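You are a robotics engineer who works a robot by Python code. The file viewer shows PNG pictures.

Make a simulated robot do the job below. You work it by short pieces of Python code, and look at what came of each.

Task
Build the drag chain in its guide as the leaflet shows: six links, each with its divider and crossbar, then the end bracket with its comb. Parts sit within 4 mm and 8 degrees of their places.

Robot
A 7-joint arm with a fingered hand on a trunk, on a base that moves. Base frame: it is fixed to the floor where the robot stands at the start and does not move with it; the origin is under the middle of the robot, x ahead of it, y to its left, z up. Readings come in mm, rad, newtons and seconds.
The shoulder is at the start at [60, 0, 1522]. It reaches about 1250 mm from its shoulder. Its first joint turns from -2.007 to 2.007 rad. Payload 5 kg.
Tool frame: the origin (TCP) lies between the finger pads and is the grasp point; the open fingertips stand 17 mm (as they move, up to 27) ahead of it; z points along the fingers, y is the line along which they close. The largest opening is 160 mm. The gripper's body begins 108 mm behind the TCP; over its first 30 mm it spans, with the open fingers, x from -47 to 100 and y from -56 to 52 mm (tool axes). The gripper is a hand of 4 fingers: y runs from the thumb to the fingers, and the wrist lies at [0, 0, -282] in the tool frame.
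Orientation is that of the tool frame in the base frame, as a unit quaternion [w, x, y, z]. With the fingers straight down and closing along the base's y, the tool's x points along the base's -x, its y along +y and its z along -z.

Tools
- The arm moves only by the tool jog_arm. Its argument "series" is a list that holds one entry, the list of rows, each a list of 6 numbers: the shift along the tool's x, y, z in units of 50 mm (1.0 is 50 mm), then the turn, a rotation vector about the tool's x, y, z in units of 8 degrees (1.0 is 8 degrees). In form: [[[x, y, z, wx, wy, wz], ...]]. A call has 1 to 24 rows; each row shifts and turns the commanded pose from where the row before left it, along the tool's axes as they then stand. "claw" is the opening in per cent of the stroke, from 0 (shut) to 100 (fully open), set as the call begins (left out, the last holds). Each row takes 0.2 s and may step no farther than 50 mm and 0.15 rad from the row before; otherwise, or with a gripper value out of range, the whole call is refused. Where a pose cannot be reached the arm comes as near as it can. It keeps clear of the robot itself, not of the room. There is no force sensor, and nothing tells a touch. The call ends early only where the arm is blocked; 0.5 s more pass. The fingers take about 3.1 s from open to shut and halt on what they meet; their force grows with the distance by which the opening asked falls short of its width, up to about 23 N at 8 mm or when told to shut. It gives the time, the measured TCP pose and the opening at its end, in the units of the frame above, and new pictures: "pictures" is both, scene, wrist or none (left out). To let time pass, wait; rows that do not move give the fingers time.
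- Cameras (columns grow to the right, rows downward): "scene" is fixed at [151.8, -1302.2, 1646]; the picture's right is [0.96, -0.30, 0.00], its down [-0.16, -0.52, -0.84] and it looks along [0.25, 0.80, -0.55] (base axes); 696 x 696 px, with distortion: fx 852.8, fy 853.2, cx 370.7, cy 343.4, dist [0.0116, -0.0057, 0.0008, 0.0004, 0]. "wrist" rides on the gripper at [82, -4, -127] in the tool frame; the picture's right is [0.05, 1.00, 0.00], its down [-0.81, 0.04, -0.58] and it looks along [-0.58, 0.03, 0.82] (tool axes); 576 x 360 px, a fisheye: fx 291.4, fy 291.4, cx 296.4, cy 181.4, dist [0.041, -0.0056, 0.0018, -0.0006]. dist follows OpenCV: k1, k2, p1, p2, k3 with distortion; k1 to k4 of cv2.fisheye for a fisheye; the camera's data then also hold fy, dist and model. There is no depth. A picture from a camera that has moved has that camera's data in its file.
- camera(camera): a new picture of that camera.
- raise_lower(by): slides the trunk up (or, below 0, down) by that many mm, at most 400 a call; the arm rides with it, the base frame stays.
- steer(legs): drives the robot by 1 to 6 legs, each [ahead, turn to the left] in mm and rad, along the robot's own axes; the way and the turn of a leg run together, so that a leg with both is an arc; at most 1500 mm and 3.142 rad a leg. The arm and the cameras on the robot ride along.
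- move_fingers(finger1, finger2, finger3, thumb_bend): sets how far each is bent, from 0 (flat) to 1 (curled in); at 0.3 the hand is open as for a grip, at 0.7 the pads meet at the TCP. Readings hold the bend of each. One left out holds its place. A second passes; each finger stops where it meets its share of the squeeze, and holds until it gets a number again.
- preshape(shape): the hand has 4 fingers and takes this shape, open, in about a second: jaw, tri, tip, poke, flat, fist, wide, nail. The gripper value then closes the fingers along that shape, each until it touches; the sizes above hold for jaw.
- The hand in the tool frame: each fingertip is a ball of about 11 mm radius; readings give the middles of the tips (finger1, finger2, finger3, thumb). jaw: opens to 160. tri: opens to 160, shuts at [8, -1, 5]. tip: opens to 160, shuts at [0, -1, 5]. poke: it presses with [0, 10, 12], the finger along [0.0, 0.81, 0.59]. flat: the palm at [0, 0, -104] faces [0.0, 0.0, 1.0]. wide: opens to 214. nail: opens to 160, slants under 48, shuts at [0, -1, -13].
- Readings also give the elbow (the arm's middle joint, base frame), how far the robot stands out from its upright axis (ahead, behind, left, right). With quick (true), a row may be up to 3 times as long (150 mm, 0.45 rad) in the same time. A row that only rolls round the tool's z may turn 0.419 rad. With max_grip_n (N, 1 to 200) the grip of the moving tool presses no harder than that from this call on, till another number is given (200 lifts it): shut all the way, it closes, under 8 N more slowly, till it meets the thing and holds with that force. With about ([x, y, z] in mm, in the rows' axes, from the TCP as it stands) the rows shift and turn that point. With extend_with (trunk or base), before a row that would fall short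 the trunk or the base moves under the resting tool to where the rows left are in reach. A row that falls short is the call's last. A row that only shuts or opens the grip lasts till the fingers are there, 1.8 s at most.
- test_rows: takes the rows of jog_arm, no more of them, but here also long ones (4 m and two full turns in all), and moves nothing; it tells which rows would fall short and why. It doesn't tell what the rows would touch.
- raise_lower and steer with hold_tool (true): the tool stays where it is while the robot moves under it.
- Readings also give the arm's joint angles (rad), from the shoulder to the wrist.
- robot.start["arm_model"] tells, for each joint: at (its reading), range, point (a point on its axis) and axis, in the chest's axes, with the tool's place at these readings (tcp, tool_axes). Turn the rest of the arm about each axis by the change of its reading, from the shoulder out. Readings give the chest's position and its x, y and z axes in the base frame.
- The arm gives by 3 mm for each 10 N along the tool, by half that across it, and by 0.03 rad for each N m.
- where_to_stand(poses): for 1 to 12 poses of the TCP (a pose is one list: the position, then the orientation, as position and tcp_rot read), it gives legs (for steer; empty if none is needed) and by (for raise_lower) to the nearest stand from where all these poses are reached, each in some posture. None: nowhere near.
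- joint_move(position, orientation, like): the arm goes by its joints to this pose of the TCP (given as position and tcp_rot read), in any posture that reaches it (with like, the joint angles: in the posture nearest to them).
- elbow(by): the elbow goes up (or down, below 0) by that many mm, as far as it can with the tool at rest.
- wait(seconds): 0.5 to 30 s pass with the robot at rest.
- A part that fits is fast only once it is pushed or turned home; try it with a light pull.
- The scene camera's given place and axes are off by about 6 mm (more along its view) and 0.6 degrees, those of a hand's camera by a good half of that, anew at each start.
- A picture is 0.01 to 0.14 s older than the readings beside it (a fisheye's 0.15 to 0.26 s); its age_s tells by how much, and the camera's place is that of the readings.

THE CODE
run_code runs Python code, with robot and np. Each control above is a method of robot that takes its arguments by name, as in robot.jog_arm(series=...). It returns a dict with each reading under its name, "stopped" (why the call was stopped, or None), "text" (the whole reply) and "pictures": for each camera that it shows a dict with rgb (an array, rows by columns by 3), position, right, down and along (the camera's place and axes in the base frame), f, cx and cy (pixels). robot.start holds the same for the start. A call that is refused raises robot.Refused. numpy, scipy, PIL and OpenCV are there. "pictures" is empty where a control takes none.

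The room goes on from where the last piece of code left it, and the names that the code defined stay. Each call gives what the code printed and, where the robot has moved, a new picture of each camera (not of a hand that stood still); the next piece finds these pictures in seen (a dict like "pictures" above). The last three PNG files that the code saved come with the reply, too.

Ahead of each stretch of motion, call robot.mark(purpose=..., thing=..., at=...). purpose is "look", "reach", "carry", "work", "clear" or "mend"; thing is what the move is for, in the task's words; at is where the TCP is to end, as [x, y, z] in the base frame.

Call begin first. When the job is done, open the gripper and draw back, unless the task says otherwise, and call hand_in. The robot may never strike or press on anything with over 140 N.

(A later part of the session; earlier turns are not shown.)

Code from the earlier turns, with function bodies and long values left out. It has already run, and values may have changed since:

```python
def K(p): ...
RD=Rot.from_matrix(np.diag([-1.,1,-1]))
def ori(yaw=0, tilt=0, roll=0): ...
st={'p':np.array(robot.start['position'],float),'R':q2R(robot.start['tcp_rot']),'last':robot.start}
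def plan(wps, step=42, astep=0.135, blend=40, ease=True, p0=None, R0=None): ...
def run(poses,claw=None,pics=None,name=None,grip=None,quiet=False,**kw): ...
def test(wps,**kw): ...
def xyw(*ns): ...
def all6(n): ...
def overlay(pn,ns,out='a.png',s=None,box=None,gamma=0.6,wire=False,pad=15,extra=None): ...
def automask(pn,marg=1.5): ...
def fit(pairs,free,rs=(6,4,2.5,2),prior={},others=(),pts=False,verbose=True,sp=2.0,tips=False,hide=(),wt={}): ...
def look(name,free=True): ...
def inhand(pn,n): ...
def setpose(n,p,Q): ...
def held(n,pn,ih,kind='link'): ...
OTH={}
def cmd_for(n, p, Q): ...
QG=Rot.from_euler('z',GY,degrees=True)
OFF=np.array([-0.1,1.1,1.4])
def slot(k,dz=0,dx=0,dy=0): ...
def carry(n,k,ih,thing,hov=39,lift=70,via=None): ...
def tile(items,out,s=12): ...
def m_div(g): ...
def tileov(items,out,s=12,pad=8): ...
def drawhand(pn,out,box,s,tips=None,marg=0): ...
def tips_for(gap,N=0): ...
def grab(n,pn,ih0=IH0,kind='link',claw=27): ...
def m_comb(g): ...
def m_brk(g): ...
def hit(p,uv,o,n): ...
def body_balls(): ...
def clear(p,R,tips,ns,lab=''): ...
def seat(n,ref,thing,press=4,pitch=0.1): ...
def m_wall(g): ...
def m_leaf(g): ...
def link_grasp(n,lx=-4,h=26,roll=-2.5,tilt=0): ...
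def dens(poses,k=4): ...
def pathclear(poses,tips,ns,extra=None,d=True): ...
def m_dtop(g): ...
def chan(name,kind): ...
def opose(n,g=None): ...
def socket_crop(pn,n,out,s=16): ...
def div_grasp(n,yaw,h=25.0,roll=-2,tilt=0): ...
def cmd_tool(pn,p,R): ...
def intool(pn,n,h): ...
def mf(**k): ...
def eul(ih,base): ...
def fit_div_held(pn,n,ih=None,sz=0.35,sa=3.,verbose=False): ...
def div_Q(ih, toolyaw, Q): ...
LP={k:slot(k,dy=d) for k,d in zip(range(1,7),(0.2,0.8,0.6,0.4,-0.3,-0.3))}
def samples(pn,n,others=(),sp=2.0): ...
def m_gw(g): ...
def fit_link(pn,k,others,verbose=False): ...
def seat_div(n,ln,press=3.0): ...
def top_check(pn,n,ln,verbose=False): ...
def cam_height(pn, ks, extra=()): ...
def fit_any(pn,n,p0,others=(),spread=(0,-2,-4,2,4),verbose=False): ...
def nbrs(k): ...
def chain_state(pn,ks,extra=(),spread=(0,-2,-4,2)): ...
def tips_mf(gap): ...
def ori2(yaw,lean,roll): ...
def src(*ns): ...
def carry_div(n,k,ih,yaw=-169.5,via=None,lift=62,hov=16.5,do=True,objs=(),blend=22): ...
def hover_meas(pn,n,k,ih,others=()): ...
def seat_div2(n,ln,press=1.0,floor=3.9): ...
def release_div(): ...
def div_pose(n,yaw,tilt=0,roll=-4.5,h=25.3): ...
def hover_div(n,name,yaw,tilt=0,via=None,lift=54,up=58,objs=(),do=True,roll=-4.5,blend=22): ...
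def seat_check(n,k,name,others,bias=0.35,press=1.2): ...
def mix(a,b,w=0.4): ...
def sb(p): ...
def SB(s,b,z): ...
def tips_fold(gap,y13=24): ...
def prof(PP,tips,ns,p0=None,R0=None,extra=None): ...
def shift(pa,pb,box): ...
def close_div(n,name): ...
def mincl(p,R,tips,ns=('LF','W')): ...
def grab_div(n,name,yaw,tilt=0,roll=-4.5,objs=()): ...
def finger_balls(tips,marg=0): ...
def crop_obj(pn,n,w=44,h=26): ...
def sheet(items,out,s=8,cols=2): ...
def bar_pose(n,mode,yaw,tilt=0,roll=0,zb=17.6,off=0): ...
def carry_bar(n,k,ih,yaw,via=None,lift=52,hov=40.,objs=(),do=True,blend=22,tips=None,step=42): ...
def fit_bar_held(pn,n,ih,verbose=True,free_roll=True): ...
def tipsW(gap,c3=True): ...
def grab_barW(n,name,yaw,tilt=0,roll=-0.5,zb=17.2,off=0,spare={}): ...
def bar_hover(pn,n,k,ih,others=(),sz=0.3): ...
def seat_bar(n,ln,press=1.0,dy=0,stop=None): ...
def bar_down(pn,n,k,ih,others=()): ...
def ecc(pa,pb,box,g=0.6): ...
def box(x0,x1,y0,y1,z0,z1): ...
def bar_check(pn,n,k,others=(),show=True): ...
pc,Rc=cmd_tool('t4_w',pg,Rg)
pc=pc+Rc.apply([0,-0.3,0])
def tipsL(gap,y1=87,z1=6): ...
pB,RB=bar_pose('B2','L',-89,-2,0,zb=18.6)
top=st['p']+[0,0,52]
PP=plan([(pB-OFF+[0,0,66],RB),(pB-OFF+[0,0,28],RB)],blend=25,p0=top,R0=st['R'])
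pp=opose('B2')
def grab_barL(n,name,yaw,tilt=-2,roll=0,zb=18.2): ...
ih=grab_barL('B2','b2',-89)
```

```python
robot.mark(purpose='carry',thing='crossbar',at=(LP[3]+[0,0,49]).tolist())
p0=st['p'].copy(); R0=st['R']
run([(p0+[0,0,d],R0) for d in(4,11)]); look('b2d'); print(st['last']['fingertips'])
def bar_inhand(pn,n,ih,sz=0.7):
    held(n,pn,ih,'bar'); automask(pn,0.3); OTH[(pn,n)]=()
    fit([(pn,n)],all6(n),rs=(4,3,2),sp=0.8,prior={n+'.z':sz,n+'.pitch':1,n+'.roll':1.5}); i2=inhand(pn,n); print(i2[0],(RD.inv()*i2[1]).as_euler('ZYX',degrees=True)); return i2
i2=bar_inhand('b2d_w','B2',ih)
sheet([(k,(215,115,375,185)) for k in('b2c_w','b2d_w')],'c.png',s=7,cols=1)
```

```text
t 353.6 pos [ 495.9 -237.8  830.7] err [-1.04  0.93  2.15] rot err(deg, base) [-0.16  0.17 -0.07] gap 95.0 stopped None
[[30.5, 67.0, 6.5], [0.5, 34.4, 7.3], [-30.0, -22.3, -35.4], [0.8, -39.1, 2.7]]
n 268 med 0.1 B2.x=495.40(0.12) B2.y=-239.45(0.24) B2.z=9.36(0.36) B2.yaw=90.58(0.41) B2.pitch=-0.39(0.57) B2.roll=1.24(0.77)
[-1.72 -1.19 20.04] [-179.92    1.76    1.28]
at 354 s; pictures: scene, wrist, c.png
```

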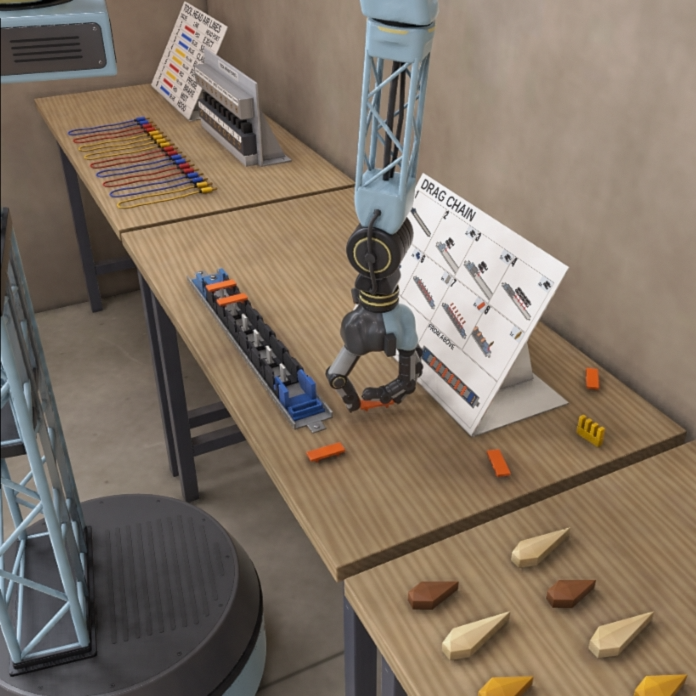

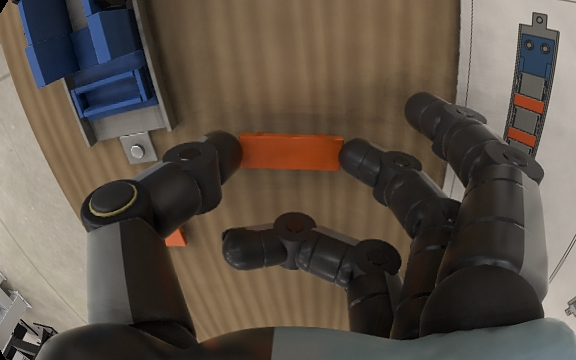

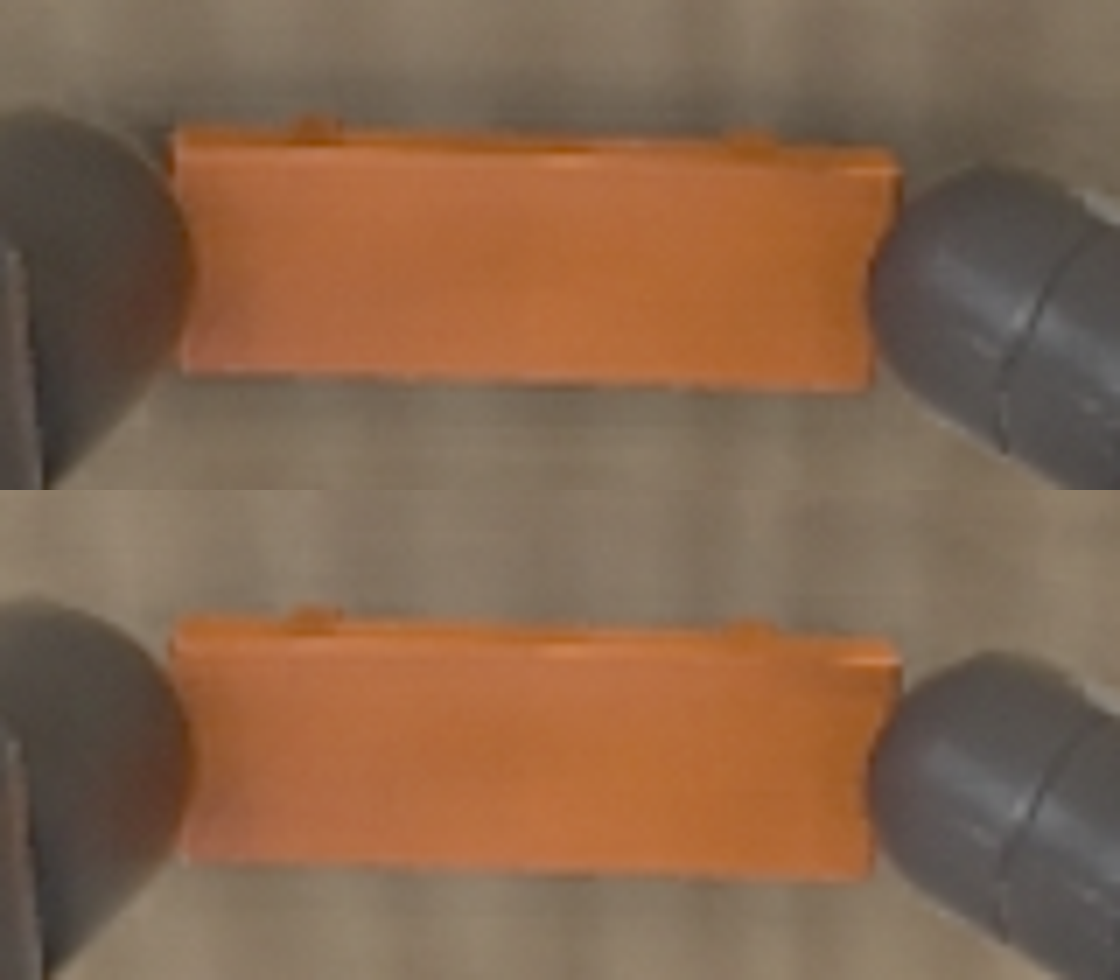

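```python
ih=i2
PP=carry_bar('B2',3,ih,-79.5,via=[(st['p']+[0,0,48],st['R'])],lift=0,objs=('LF','E1','L3','L4','L5','L6','B6'),blend=25)
look('c3'); ih2=bar_hover('c3_w','B2',3,ih,('B6','B1','D4','D1'))
```

```text
LF 32 (at [ 497. -239.  834.], ball [30. 67.  6.]); E1 25 (at [ 440. -132.  878.], ball [  1. -39.   3.]); L3 1 (at [335.  64. 861.], ball [-2. 19. 14.]); L4 14 (at [335.  64. 861.], ball [-2. 19. 14.]); L5 19 (at [407. -71. 879.], ball [ -2. -21.  14.]); L6 19 (at [407. -71. 879.], ball [ -2. -21.  14.]); B6 37 (at [335.  64. 861.], ball [30. 67.  6.])
12 rows; P [335.27  64.26 861.31] yaw [-79.51   1.76   1.28]
t 356.9 pos [335.3  64.6 862.4] err [0.03 0.34 1.09] rot err(deg, base) [-0.28  0.28 -0.17] gap 94.9 stopped None
n 266 med 0.11 B2.x=334.85(0.14) B2.y=63.09(0.18) B2.z=41.41(0.25) B2.yaw=100.10(0.41) B2.pitch=0.86(0.57) B2.roll=0.84(0.78)
inhand [-1.6  -1.22 20.07] [179.84   2.58   1.88]
n 125 med 0.17 L3.x=334.65(0.12) L3.y=63.56(0.06) L3.yaw=-79.53(0.21)
link vs LP [ 0.58 -0.1   0.  ] rel [ 0.5   0.11 39.13] [179.57   0.86   0.84]
at 357 s; pictures: scene, wrist, a.png
```

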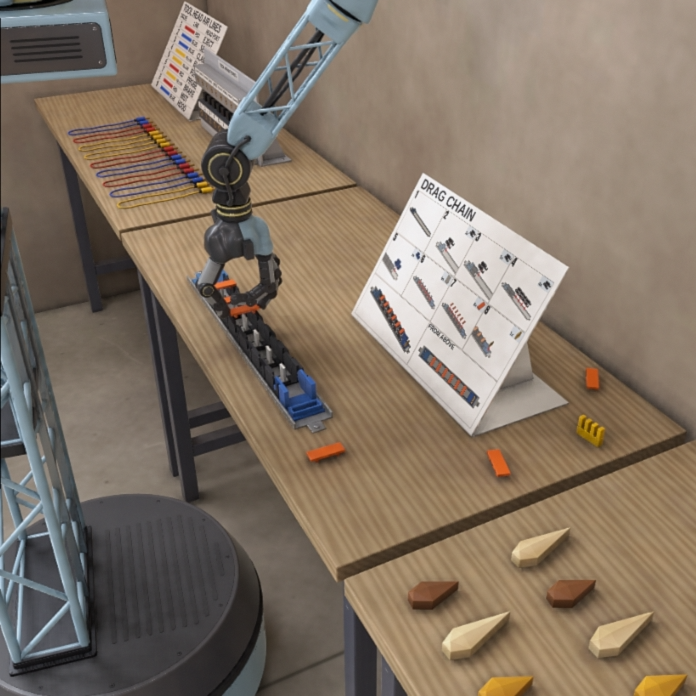

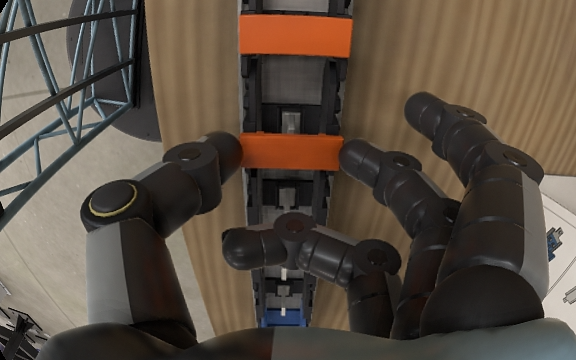

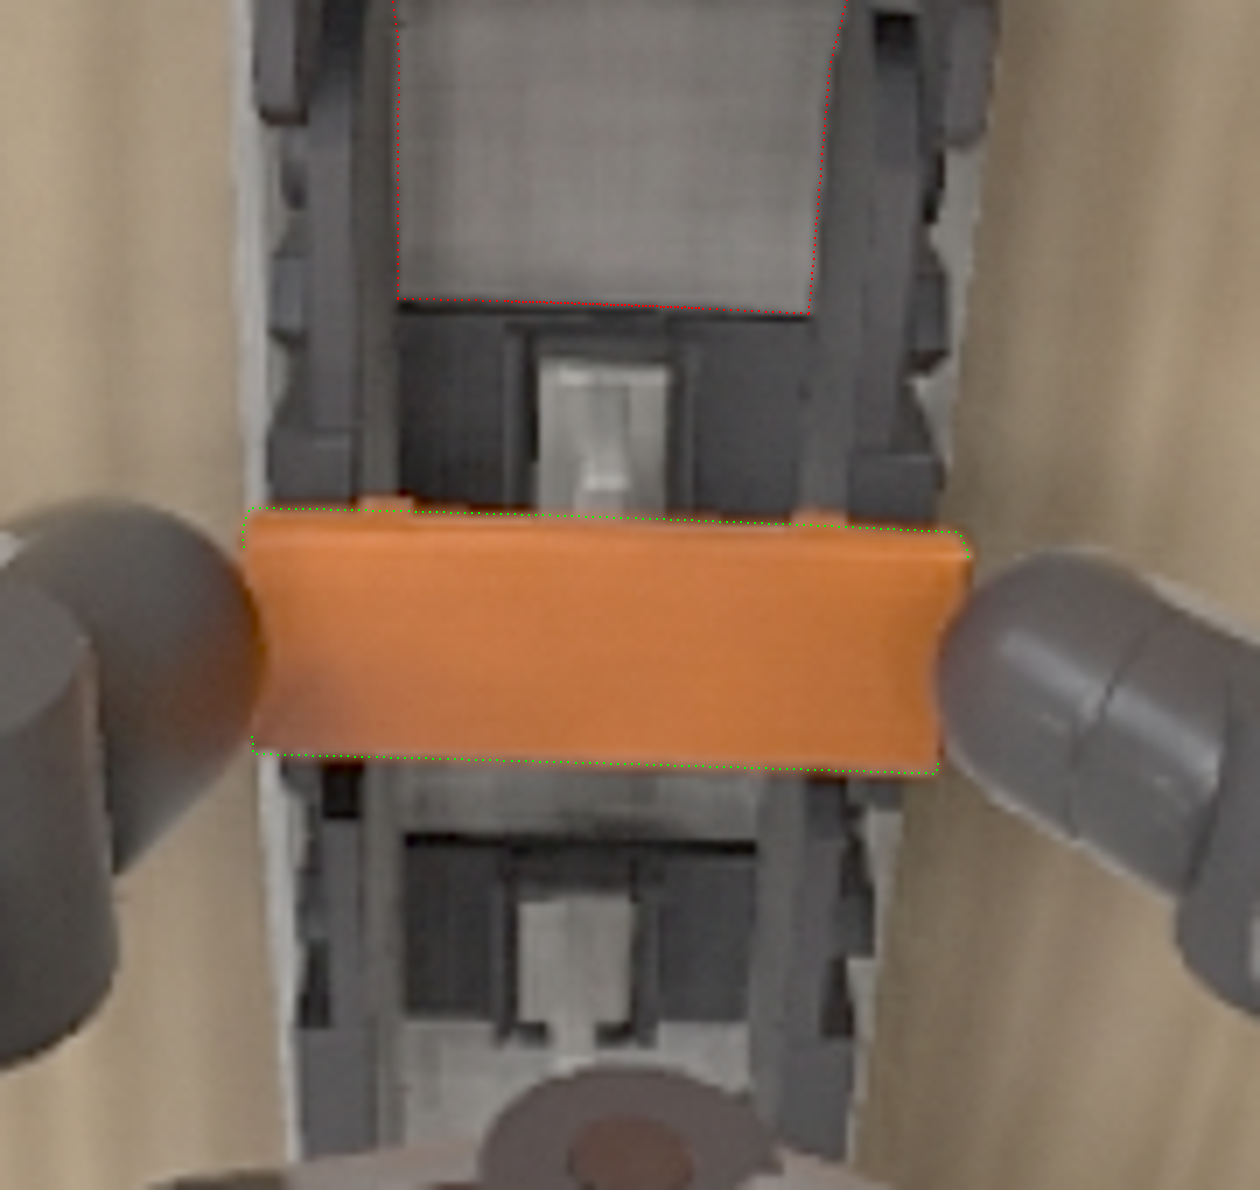

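```python
def relshift(pa,pb):
    # crossbar edge against the link's own block corners and floor edge, between two pictures
    o={}
    for nm,bx in(('bar',(280,128,312,146)),('floor',(264,98,322,116)),('blockL',(240,112,258,130)),('blockR',(324,116,342,133))):
        try: o[nm]=ecc(pa,pb,bx)[0].tolist()
        except Exception as e: o[nm]=None
    return o
def press_pull(n,k,name,press=3.5,pull=2.6):
    ph,Rh=seat_bar(n,'L%d'%k,press); look(name+'b',free=False)
    run([(ph+[0,0,0],Rh),(ph+[0,0,pull],Rh)],quiet=True); look(name+'c',free=False)
    print(relshift(name+'b_w',name+'c_w'),st['last']['position'],st['last']['fingertips'])
    sheet([(x,bx) for x in(name+'b_w',name+'c_w') for bx in((232,95,292,150),(295,98,355,153))],'c.png',s=9,cols=2)
    return ph,Rh
ph,Rh=press_pull('B2',3,'c3')
```

```text
t 359.0 pos [335.4  64.  850.2] err [ 0.57 -0.39  2.5 ] rot err(deg, base) [-0.42  0.37 -0.03] gap 95.8 stopped None
{'bar': [1.18, -0.86], 'floor': [1.15, -4.45], 'blockL': [1.79, -5.34], 'blockR': [1.02, -6.08]} [336.3, 65.4, 855.0] [[30.5, 67.0, 6.5], [0.3, 36.7, 7.0], [-30.0, -22.3, -35.4], [0.6, -39.3, 3.9]]
at 361 s; pictures: scene, wrist, c.png
```

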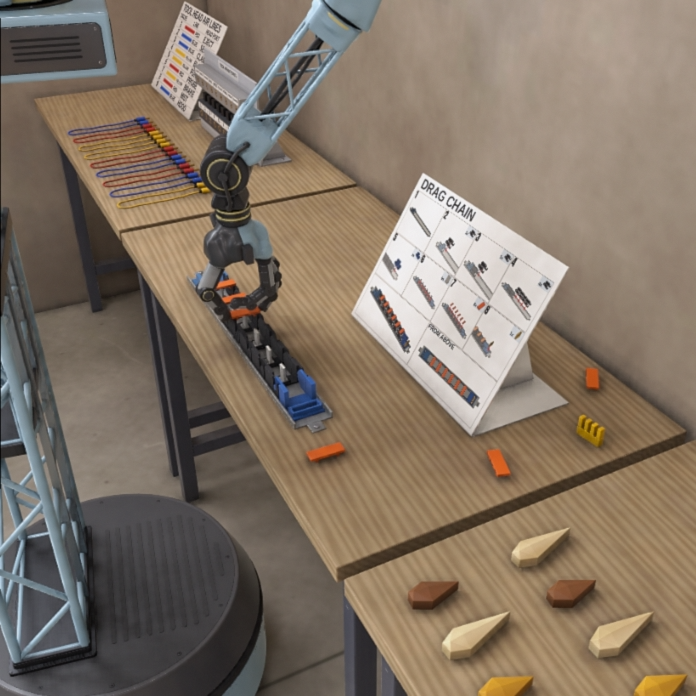

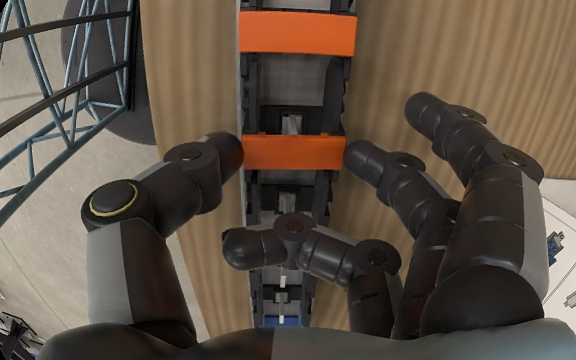

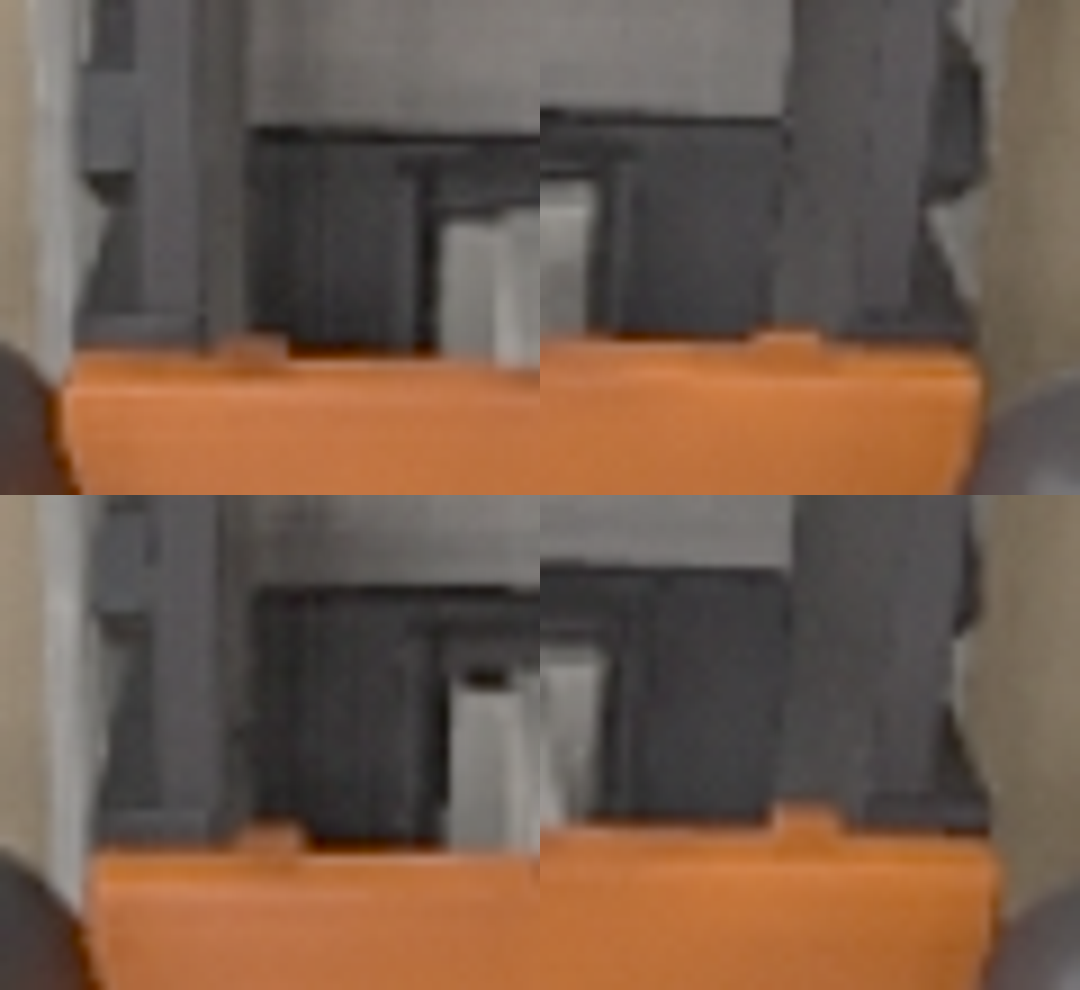

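```python
def finish_bar(n,k,name,ph,Rh,others=(),f2=0.535,tb=0.535):
    run([(ph+[0,0,0.5],Rh),(ph+[0,0,-1.0],Rh)],quiet=True)
    robot.mark(purpose='clear',thing='crossbar',at=(ph+[0,0,30]).tolist()); mf(finger2=f2,thumb_bend=tb); look(name+'d',free=False); bar_check(name+'d_w',n,k,others,show=False)
    overlay(name+'d_w',[n],'b.png',s=5,box=(205,20,385,230))
finish_bar('B2',3,'c3',ph,Rh,('B6','B1','D4','D1'))
def hover_bar(n,name,yaw,via=None,lift=30,up=60,objs=(),do=True,tilt=-2):
    p,R=bar_pose(n,'L',yaw,tilt,0,zb=18.2)
    PP=plan([(st['p']+[0,0,lift],st['R'])]+(via or [])+[(p-OFF+[0,0,up],R),(p-OFF+[0,0,26],R)],blend=18,astep=0.145)
    pathclear(PP,st['last']['fingertips'],list(objs)); print(len(PP))
    if not do: return PP
    robot.mark(purpose='reach',thing='crossbar',at=p.tolist()); run(PP); look(name); pn=name+'_w'
    OTH[(pn,n)]=(); fit([(pn,n)],xyw(n),rs=(5,4,3,2),sp=1.0); overlay(pn,[n],'a.png',s=7,pad=20)
hover_bar('B3','b3',-82,objs=('B2','L4','L5','L6','E1','D1','B3'))
```

```text
bend [0.42, 0.53, 0.92, 0.52] tips [[30.5, 67.0, 6.5], [-0.9, 45.5, 6.6], [-30.0, -22.3, -35.4], [-0.4, -47.0, 4.6]] t 362.7
B2 if seated: along 0.27 lateral 0.04 yaw 0.20 link vs LP [-1.42  0.32]
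B2 7 (at [335.  64. 856.], ball [ -0. -47.   5.]); L4 22 (at [335.  64. 856.], ball [ -0. -47.   5.]); L5 27 (at [354. -74. 879.], ball [-1. 46.  7.]); L6 25 (at [ 363. -134.  879.], ball [-1. 46.  7.]); E1 24 (at [ 371. -194.  878.], ball [-1. 46.  7.]); D1 41 (at [335.  64. 856.], ball [-30.   2. -30.]); B3 21 (at [ 390. -324.  843.], ball [-1. 46.  7.])
12
t 366.0 pos [ 390.  -323.4  845.5] err [0.46 1.02 2.38] rot err(deg, base) [ 0.11  0.03 -0.09] gap 102.4 stopped None
n 238 med 0.29 B3.x=389.60(0.05) B3.y=-322.81(0.04) B3.yaw=98.04(0.15)
at 367 s; pictures: scene, wrist, b.png, a.png
```

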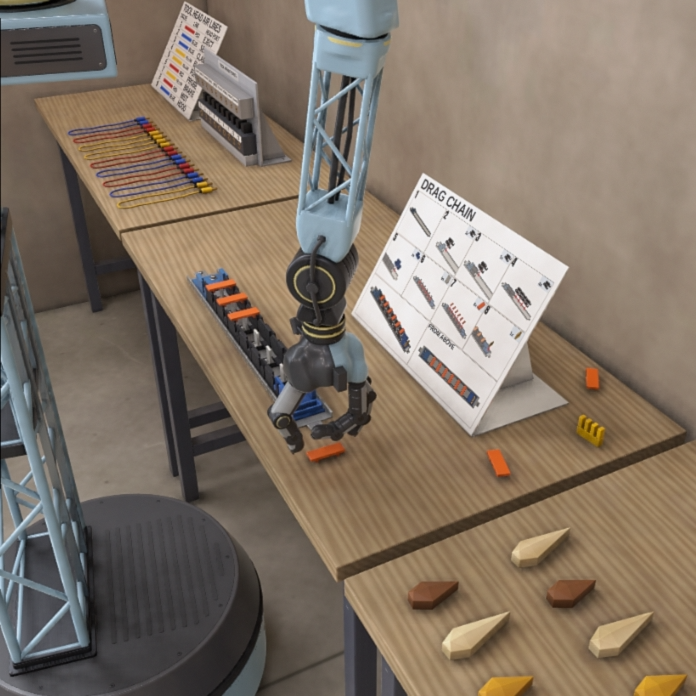

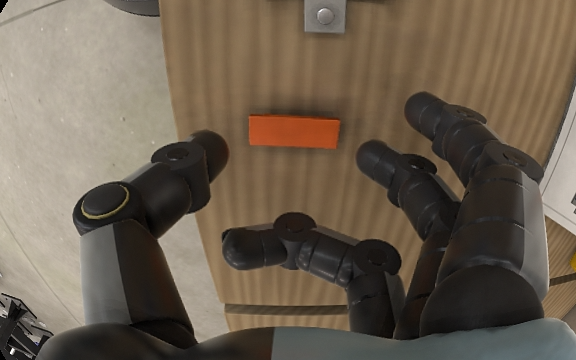

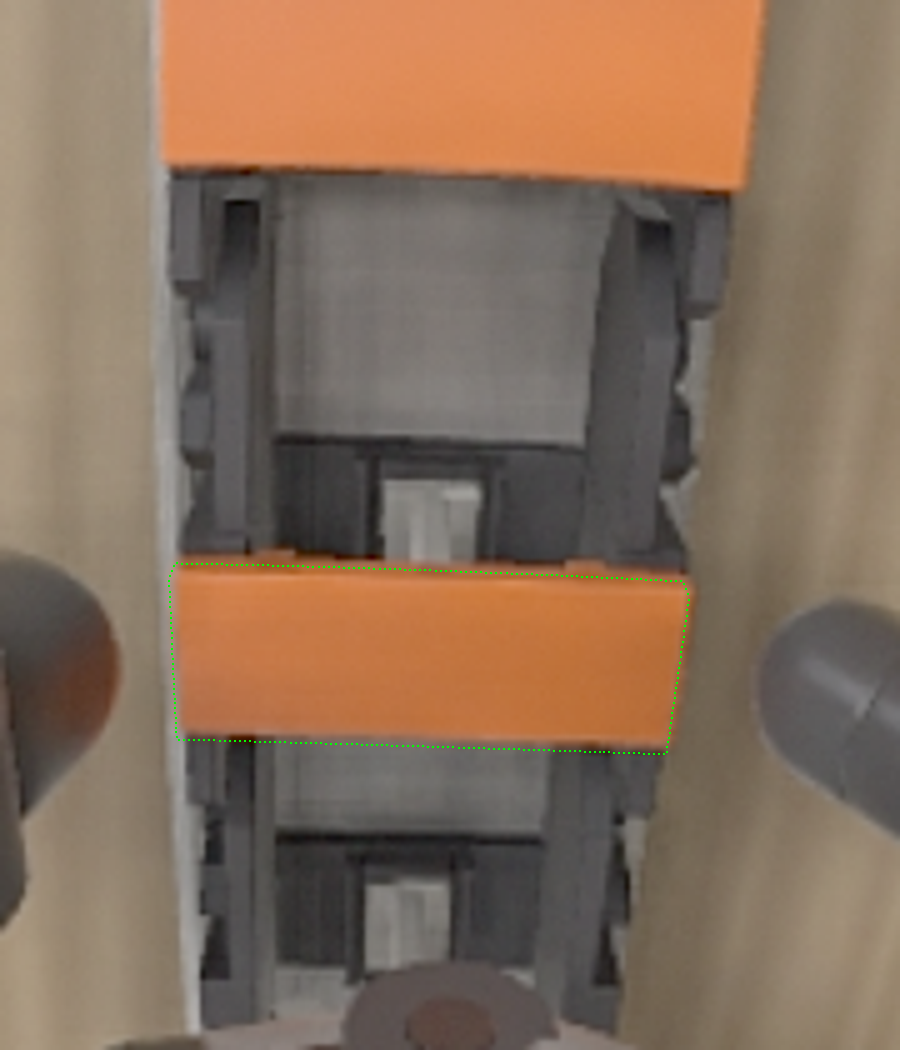

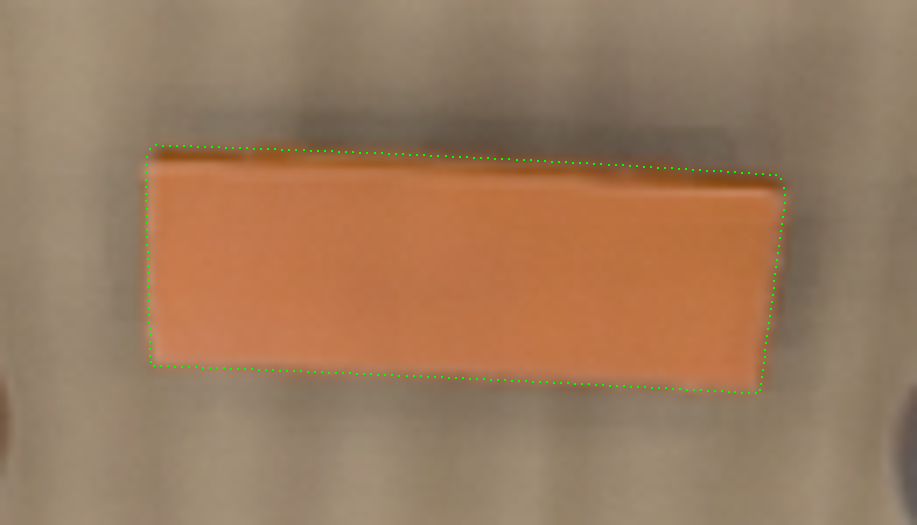

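```python
ih=grab_barL('B3','b3',-82,zb=17.6)
```

```text
t 367.6 pos [ 389.1 -323.6  819.3] err [-1.04  0.04  3.31] rot err(deg, base) [-0.38  0.22 -0.04] gap 102.4 stopped None
bend [0.42, 0.57, 0.92, 0.58] tips [[30.5, 67.0, 6.5], [-0.1, 35.8, 5.7], [-30.0, -22.3, -35.4], [0.5, -38.1, 4.3]] t 368.8
err z free 2.5 now 2.1
n 220 med 0.3 B3.x=388.08(0.11) B3.y=-323.54(0.03) B3.yaw=98.16(0.12)
[ 0.2   0.23 17.97] [-179.94    1.58   -0.25] [[30.5, 67.0, 6.5], [0.1, 37.2, 5.7], [-30.0, -22.3, -35.4], [0.5, -38.1, 4.3]]
at 369 s; pictures: scene, wrist, a.png
```

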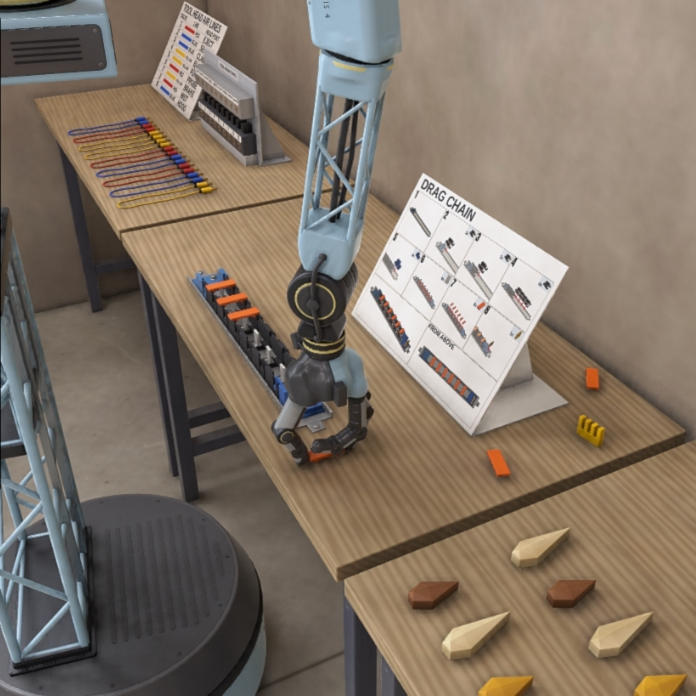

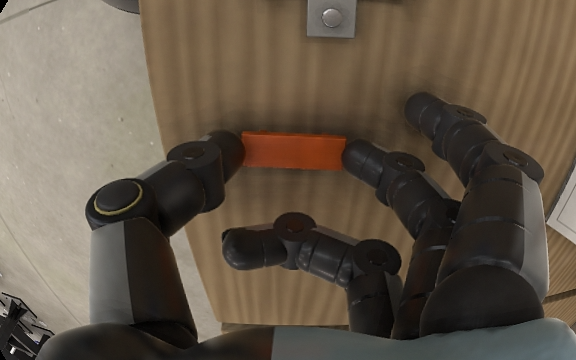

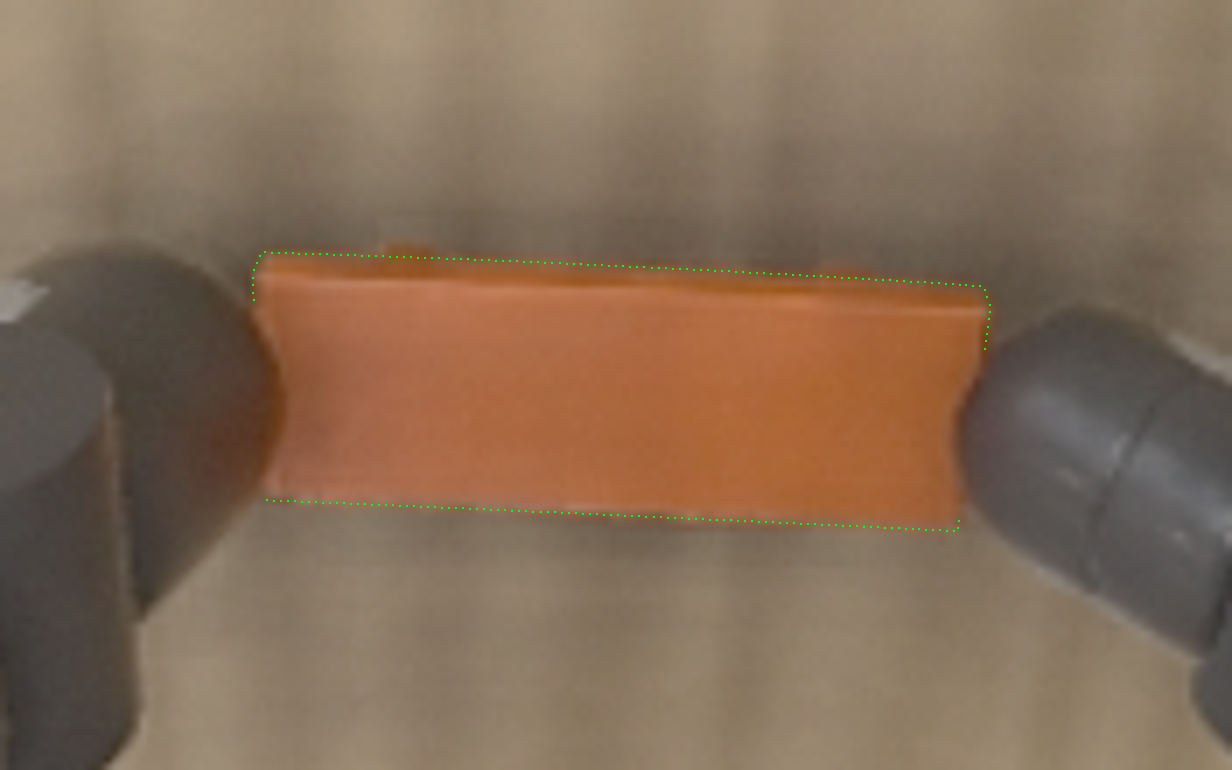

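```python
ih=bar_inhand('b3c_w','B3',ih,sz=1.0)
PP=carry_bar('B3',4,ih,-79.5,lift=58,objs=('E1','L4','L5','L6','B2'),blend=25)
look('c4'); ih2=bar_hover('c4_w','B3',4,ih,('B2','B6','D1','D2')); print(st['last']['fingertips'])
```

```text
n 277 med 0.14 B3.x=388.32(0.13) B3.y=-324.08(0.20) B3.z=-1.30(0.31) B3.yaw=98.22(0.43) B3.pitch=-0.89(0.50) B3.roll=-0.13(0.78)
[-0.41  0.4  19.25] [-179.88    0.69   -0.38]
E1 17 (at [ 372. -193.  877.], ball [ -0. -20.  13.]); L4 1 (at [346.   2. 860.], ball [-0. 20. 13.]); L5 14 (at [348. -12. 873.], ball [-0. 20. 13.]); L6 18 (at [ 365. -141.  878.], ball [ -0. -20.  13.]); B2 35 (at [346.   2. 860.], ball [30. 67.  6.])
12 rows; P [345.64   2.39 860.45] yaw [-79.59   0.69  -0.38]
t 372.0 pos [343.6   4.  862.1] err [-2.04  1.61  1.65] rot err(deg, base) [ 0.07  0.13 -0.11] gap 94.0 stopped None
n 277 med 0.1 B3.x=345.48(0.14) B3.y=3.56(0.16) B3.z=41.87(0.22) B3.yaw=100.85(0.44) B3.pitch=0.38(0.50) B3.roll=-0.79(0.81)
inhand [-0.24  0.8  19.37] [-179.5     1.16   -1.18]
n 115 med 0.16 L4.x=345.81(0.12) L4.y=4.81(0.06) L4.yaw=-79.29(0.22)
link vs LP [-1.43  0.23  0.  ] rel [ 1.18 -0.55 39.59] [-179.68    0.38   -0.79]
[[30.5, 67.0, 6.5], [0.1, 37.2, 5.7], [-30.0, -22.3, -35.4], [0.5, -38.1, 4.3]]
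at 373 s; pictures: scene, wrist, a.png
```

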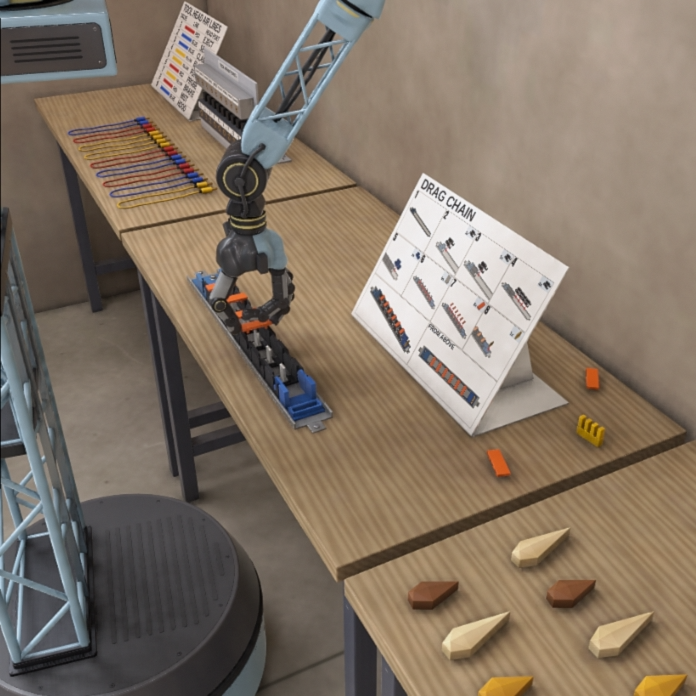

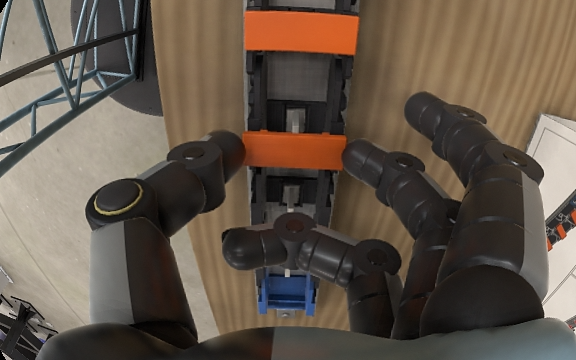

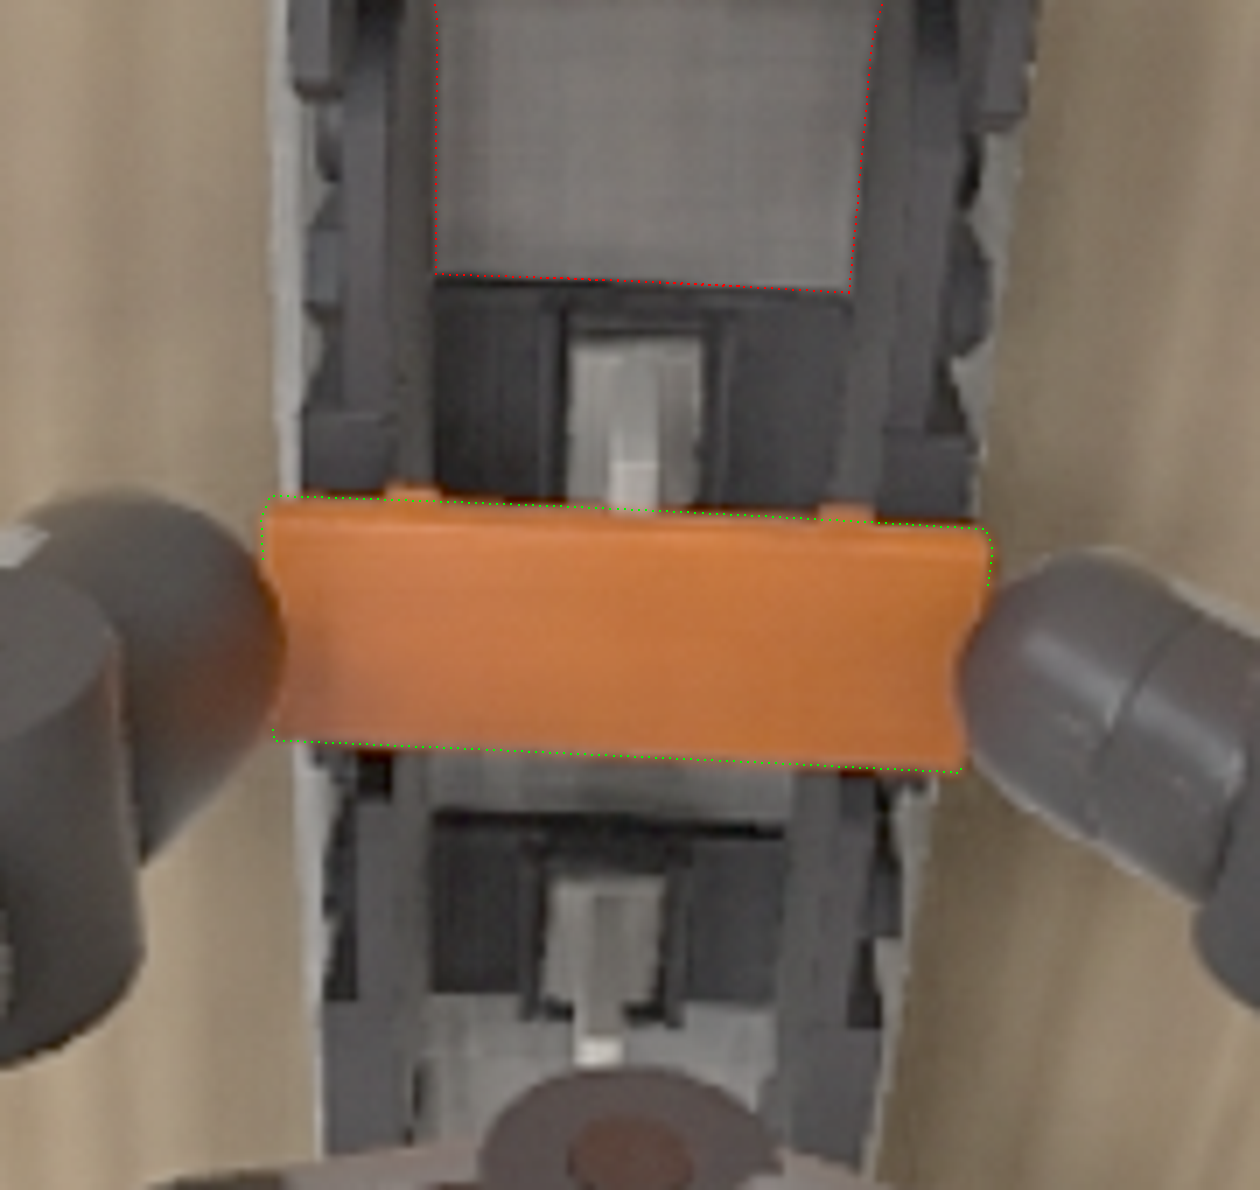

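```python
def press_pull(n,k,name,press=3.5,pull=2.0,dy=0):
    ph,Rh=seat_bar(n,'L%d'%k,press,dy=dy); look(name+'b',free=False)
    run([(ph+[0,0,0],Rh),(ph+[0,0,pull],Rh)],quiet=True); look(name+'c',free=False)
    print(st['last']['position'],st['last']['fingertips'])
    sheet([(x,bx) for x in(name+'b_w',name+'c_w') for bx in((232,95,292,150),(295,98,355,153))],'c.png',s=9,cols=2)
    return ph,Rh
ph,Rh=press_pull('B3',4,'c4',dy=-0.15)
```

```text
t 374.1 pos [346.2   4.1 849.9] err [0.12 0.56 3.54] rot err(deg, base) [ 0.17  0.05 -0.27] gap 94.0 stopped None
[347.8, 4.2, 852.6] [[30.5, 67.0, 6.5], [1.0, 37.2, 5.9], [-30.0, -22.3, -35.4], [0.5, -38.1, 4.3]]
at 376 s; pictures: scene, wrist, c.png
```

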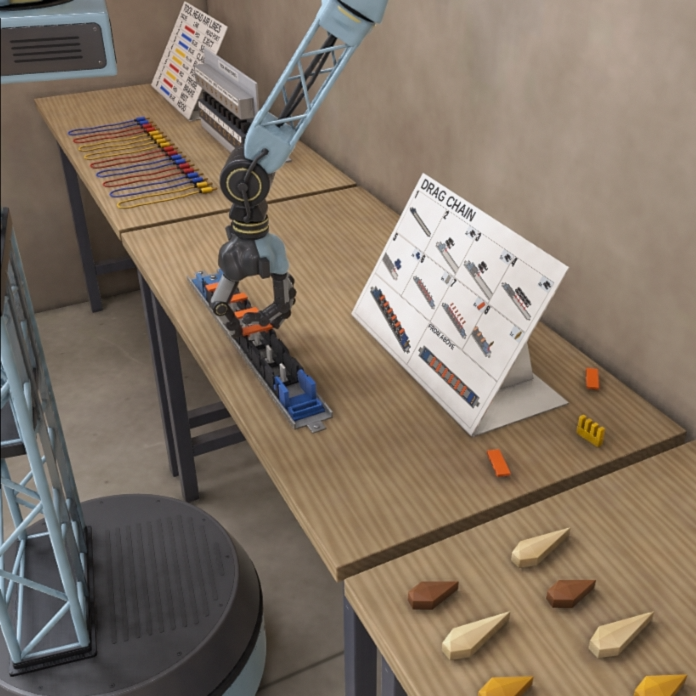

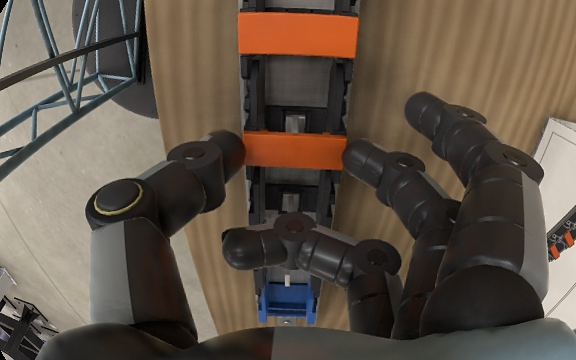

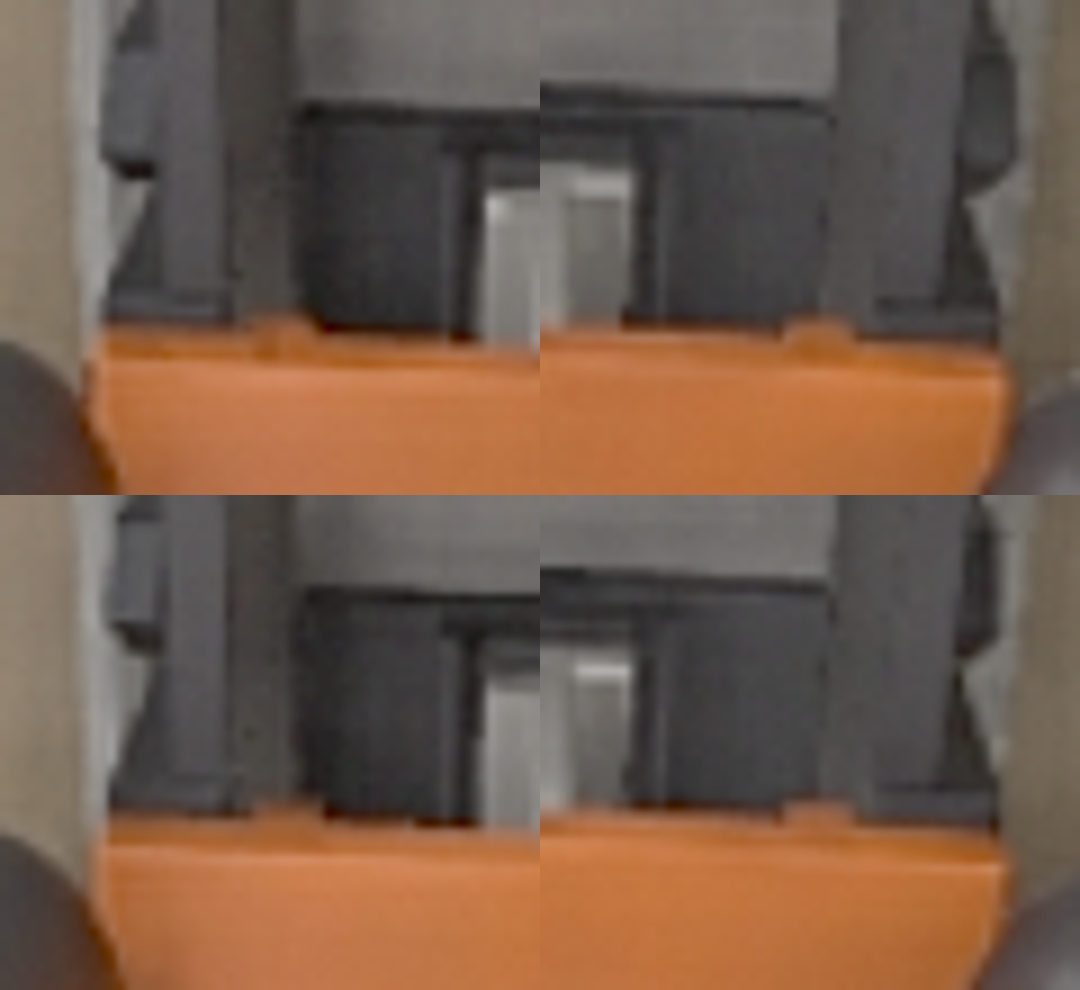

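```python
finish_bar('B3',4,'c4',ph,Rh,('B2','B6','D1','D2'))
for pn in('m5_w',): 
    OTH[(pn,'B4')]=(); fit([(pn,'B4'),('c4d_s','B4')],xyw('B4'),rs=(4,3,2),sp=1.0)
PP=hover_bar('B4','b4',-7,via=[(np.array([545,-370,880.]),ori(-30,-2))],objs=('LF','B3','L5','L6','E1','C'),do=False); test(PP)
p,R=bar_pose('B4','L',-7,-2,0,zb=17.6); clear(p,R,st['last']['fingertips'],['LF','B4'])
```

```text
bend [0.42, 0.53, 0.92, 0.53] tips [[30.5, 67.0, 6.5], [-0.7, 46.1, 5.5], [-30.0, -22.3, -35.4], [0.0, -48.0, 4.5]] t 377.8
B3 if seated: along 0.26 lateral -0.06 yaw -0.76 link vs LP [-1.48  1.  ]
n 220 med 0.37 B4.x=629.00(0.09) B4.y=-422.80(0.13) B4.yaw=-7.42(0.32)
LF 19 (at [ 629. -424.  843.], ball [ -1.  61. -16.]); B3 8 (at [346.   3. 854.], ball [ -0. -47.   4.]); L5 22 (at [346.   3. 854.], ball [-1. 46.  6.]); L6 25 (at [385. -69. 879.], ball [ -0. -47.   4.]); E1 26 (at [ 437. -167.  879.], ball [ -0. -47.   4.]); C 116 (at [ 629. -424.  843.], ball [-30.  35. -49.])
16
every row is in reach
fingertips at the last pose, as now bent (base frame): [[607.0, -354.0, 839.0], [634.0, -379.0, 839.0], [657.0, -451.0, 880.0], [622.0, -471.0, 842.0]]
 table [ 1.2  1.1 33.6  0.6] LF:[ 10.8  12.7  37.  116. ] palm 50 wrist 87 cam 137 B4:[33.2  7.3 29.3  6.2]
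at 378 s; pictures: scene, wrist, b.png
```

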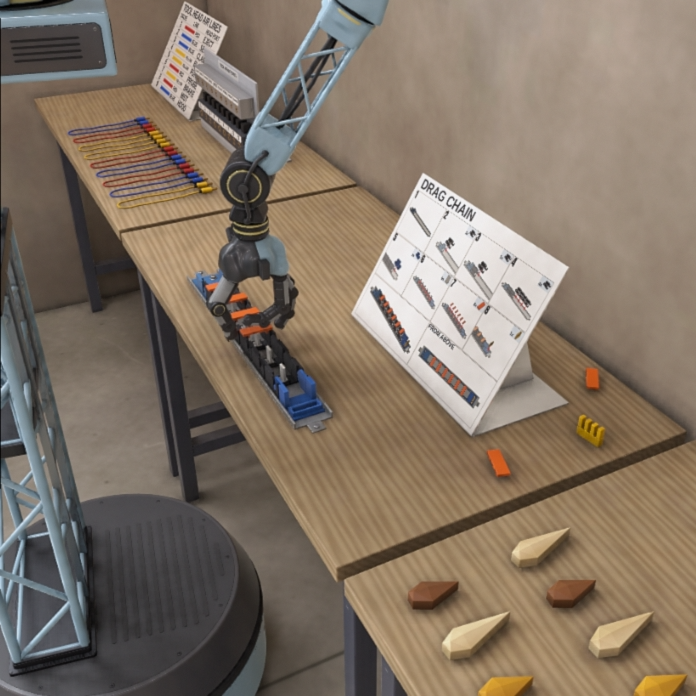

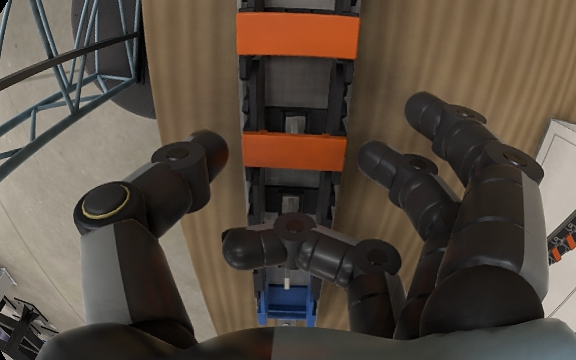

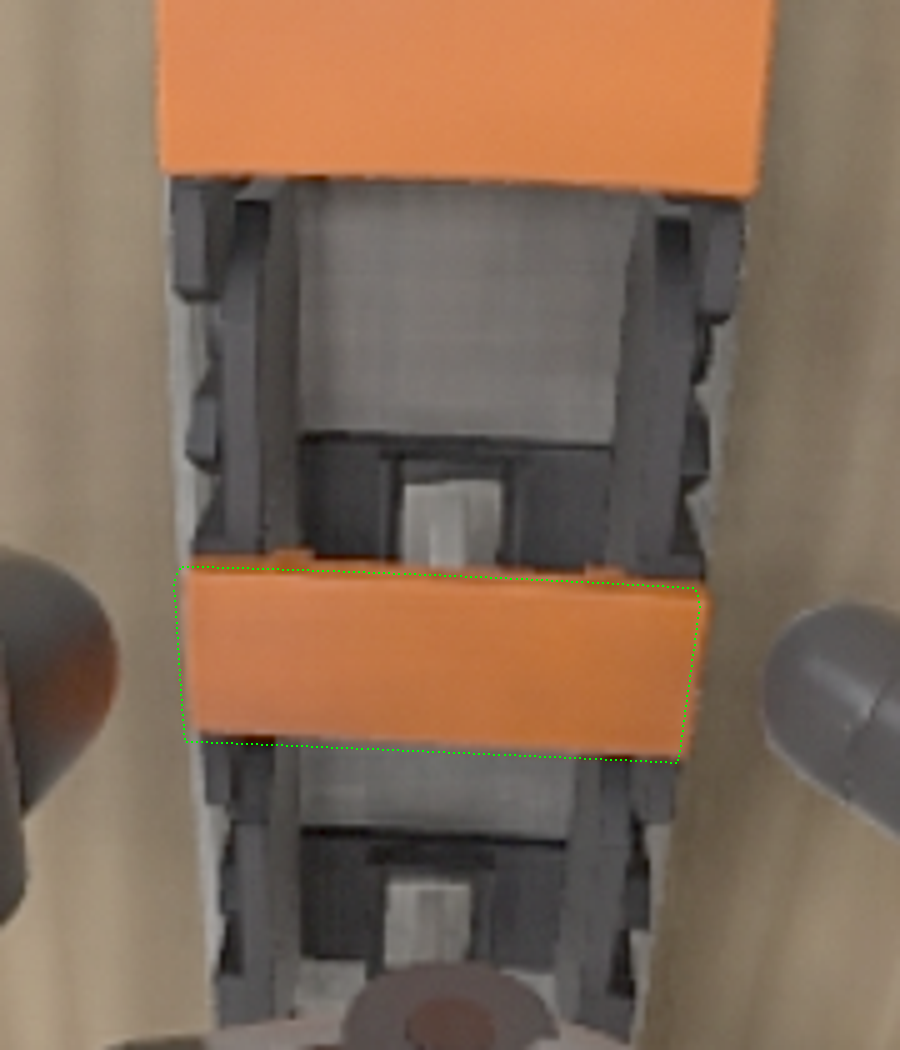

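```python
hover_bar('B4','b4',-7,via=[(np.array([545,-370,880.]),ori(-30,-2))],objs=('LF',))
p,R=bar_pose('B4','L',-7,-2,0,zb=17.6); clear(p,R,st['last']['fingertips'],['LF','B4'])
overlay('b4_w',['LF','C'],'b.png',s=2.2,box=(0,0,576,360),wire=True)
```

```text
LF 19 (at [ 629. -424.  843.], ball [ -1.  61. -16.])
16
t 382.0 pos [ 628.5 -423.6  845.1] err [-0.79  0.32  1.98] rot err(deg, base) [-0.12  0.19 -0.03] gap 102.6 stopped None
n 235 med 0.24 B4.x=630.24(0.04) B4.y=-421.73(0.05) B4.yaw=-7.09(0.14)
 table [ 1.2  1.1 33.6  0.6] LF:[  9.7  11.5  35.7 115. ] palm 48 wrist 86 cam 136 B4:[33.2  7.3 29.3  6.2]
at 382 s; pictures: scene, wrist, a.png, b.png
```

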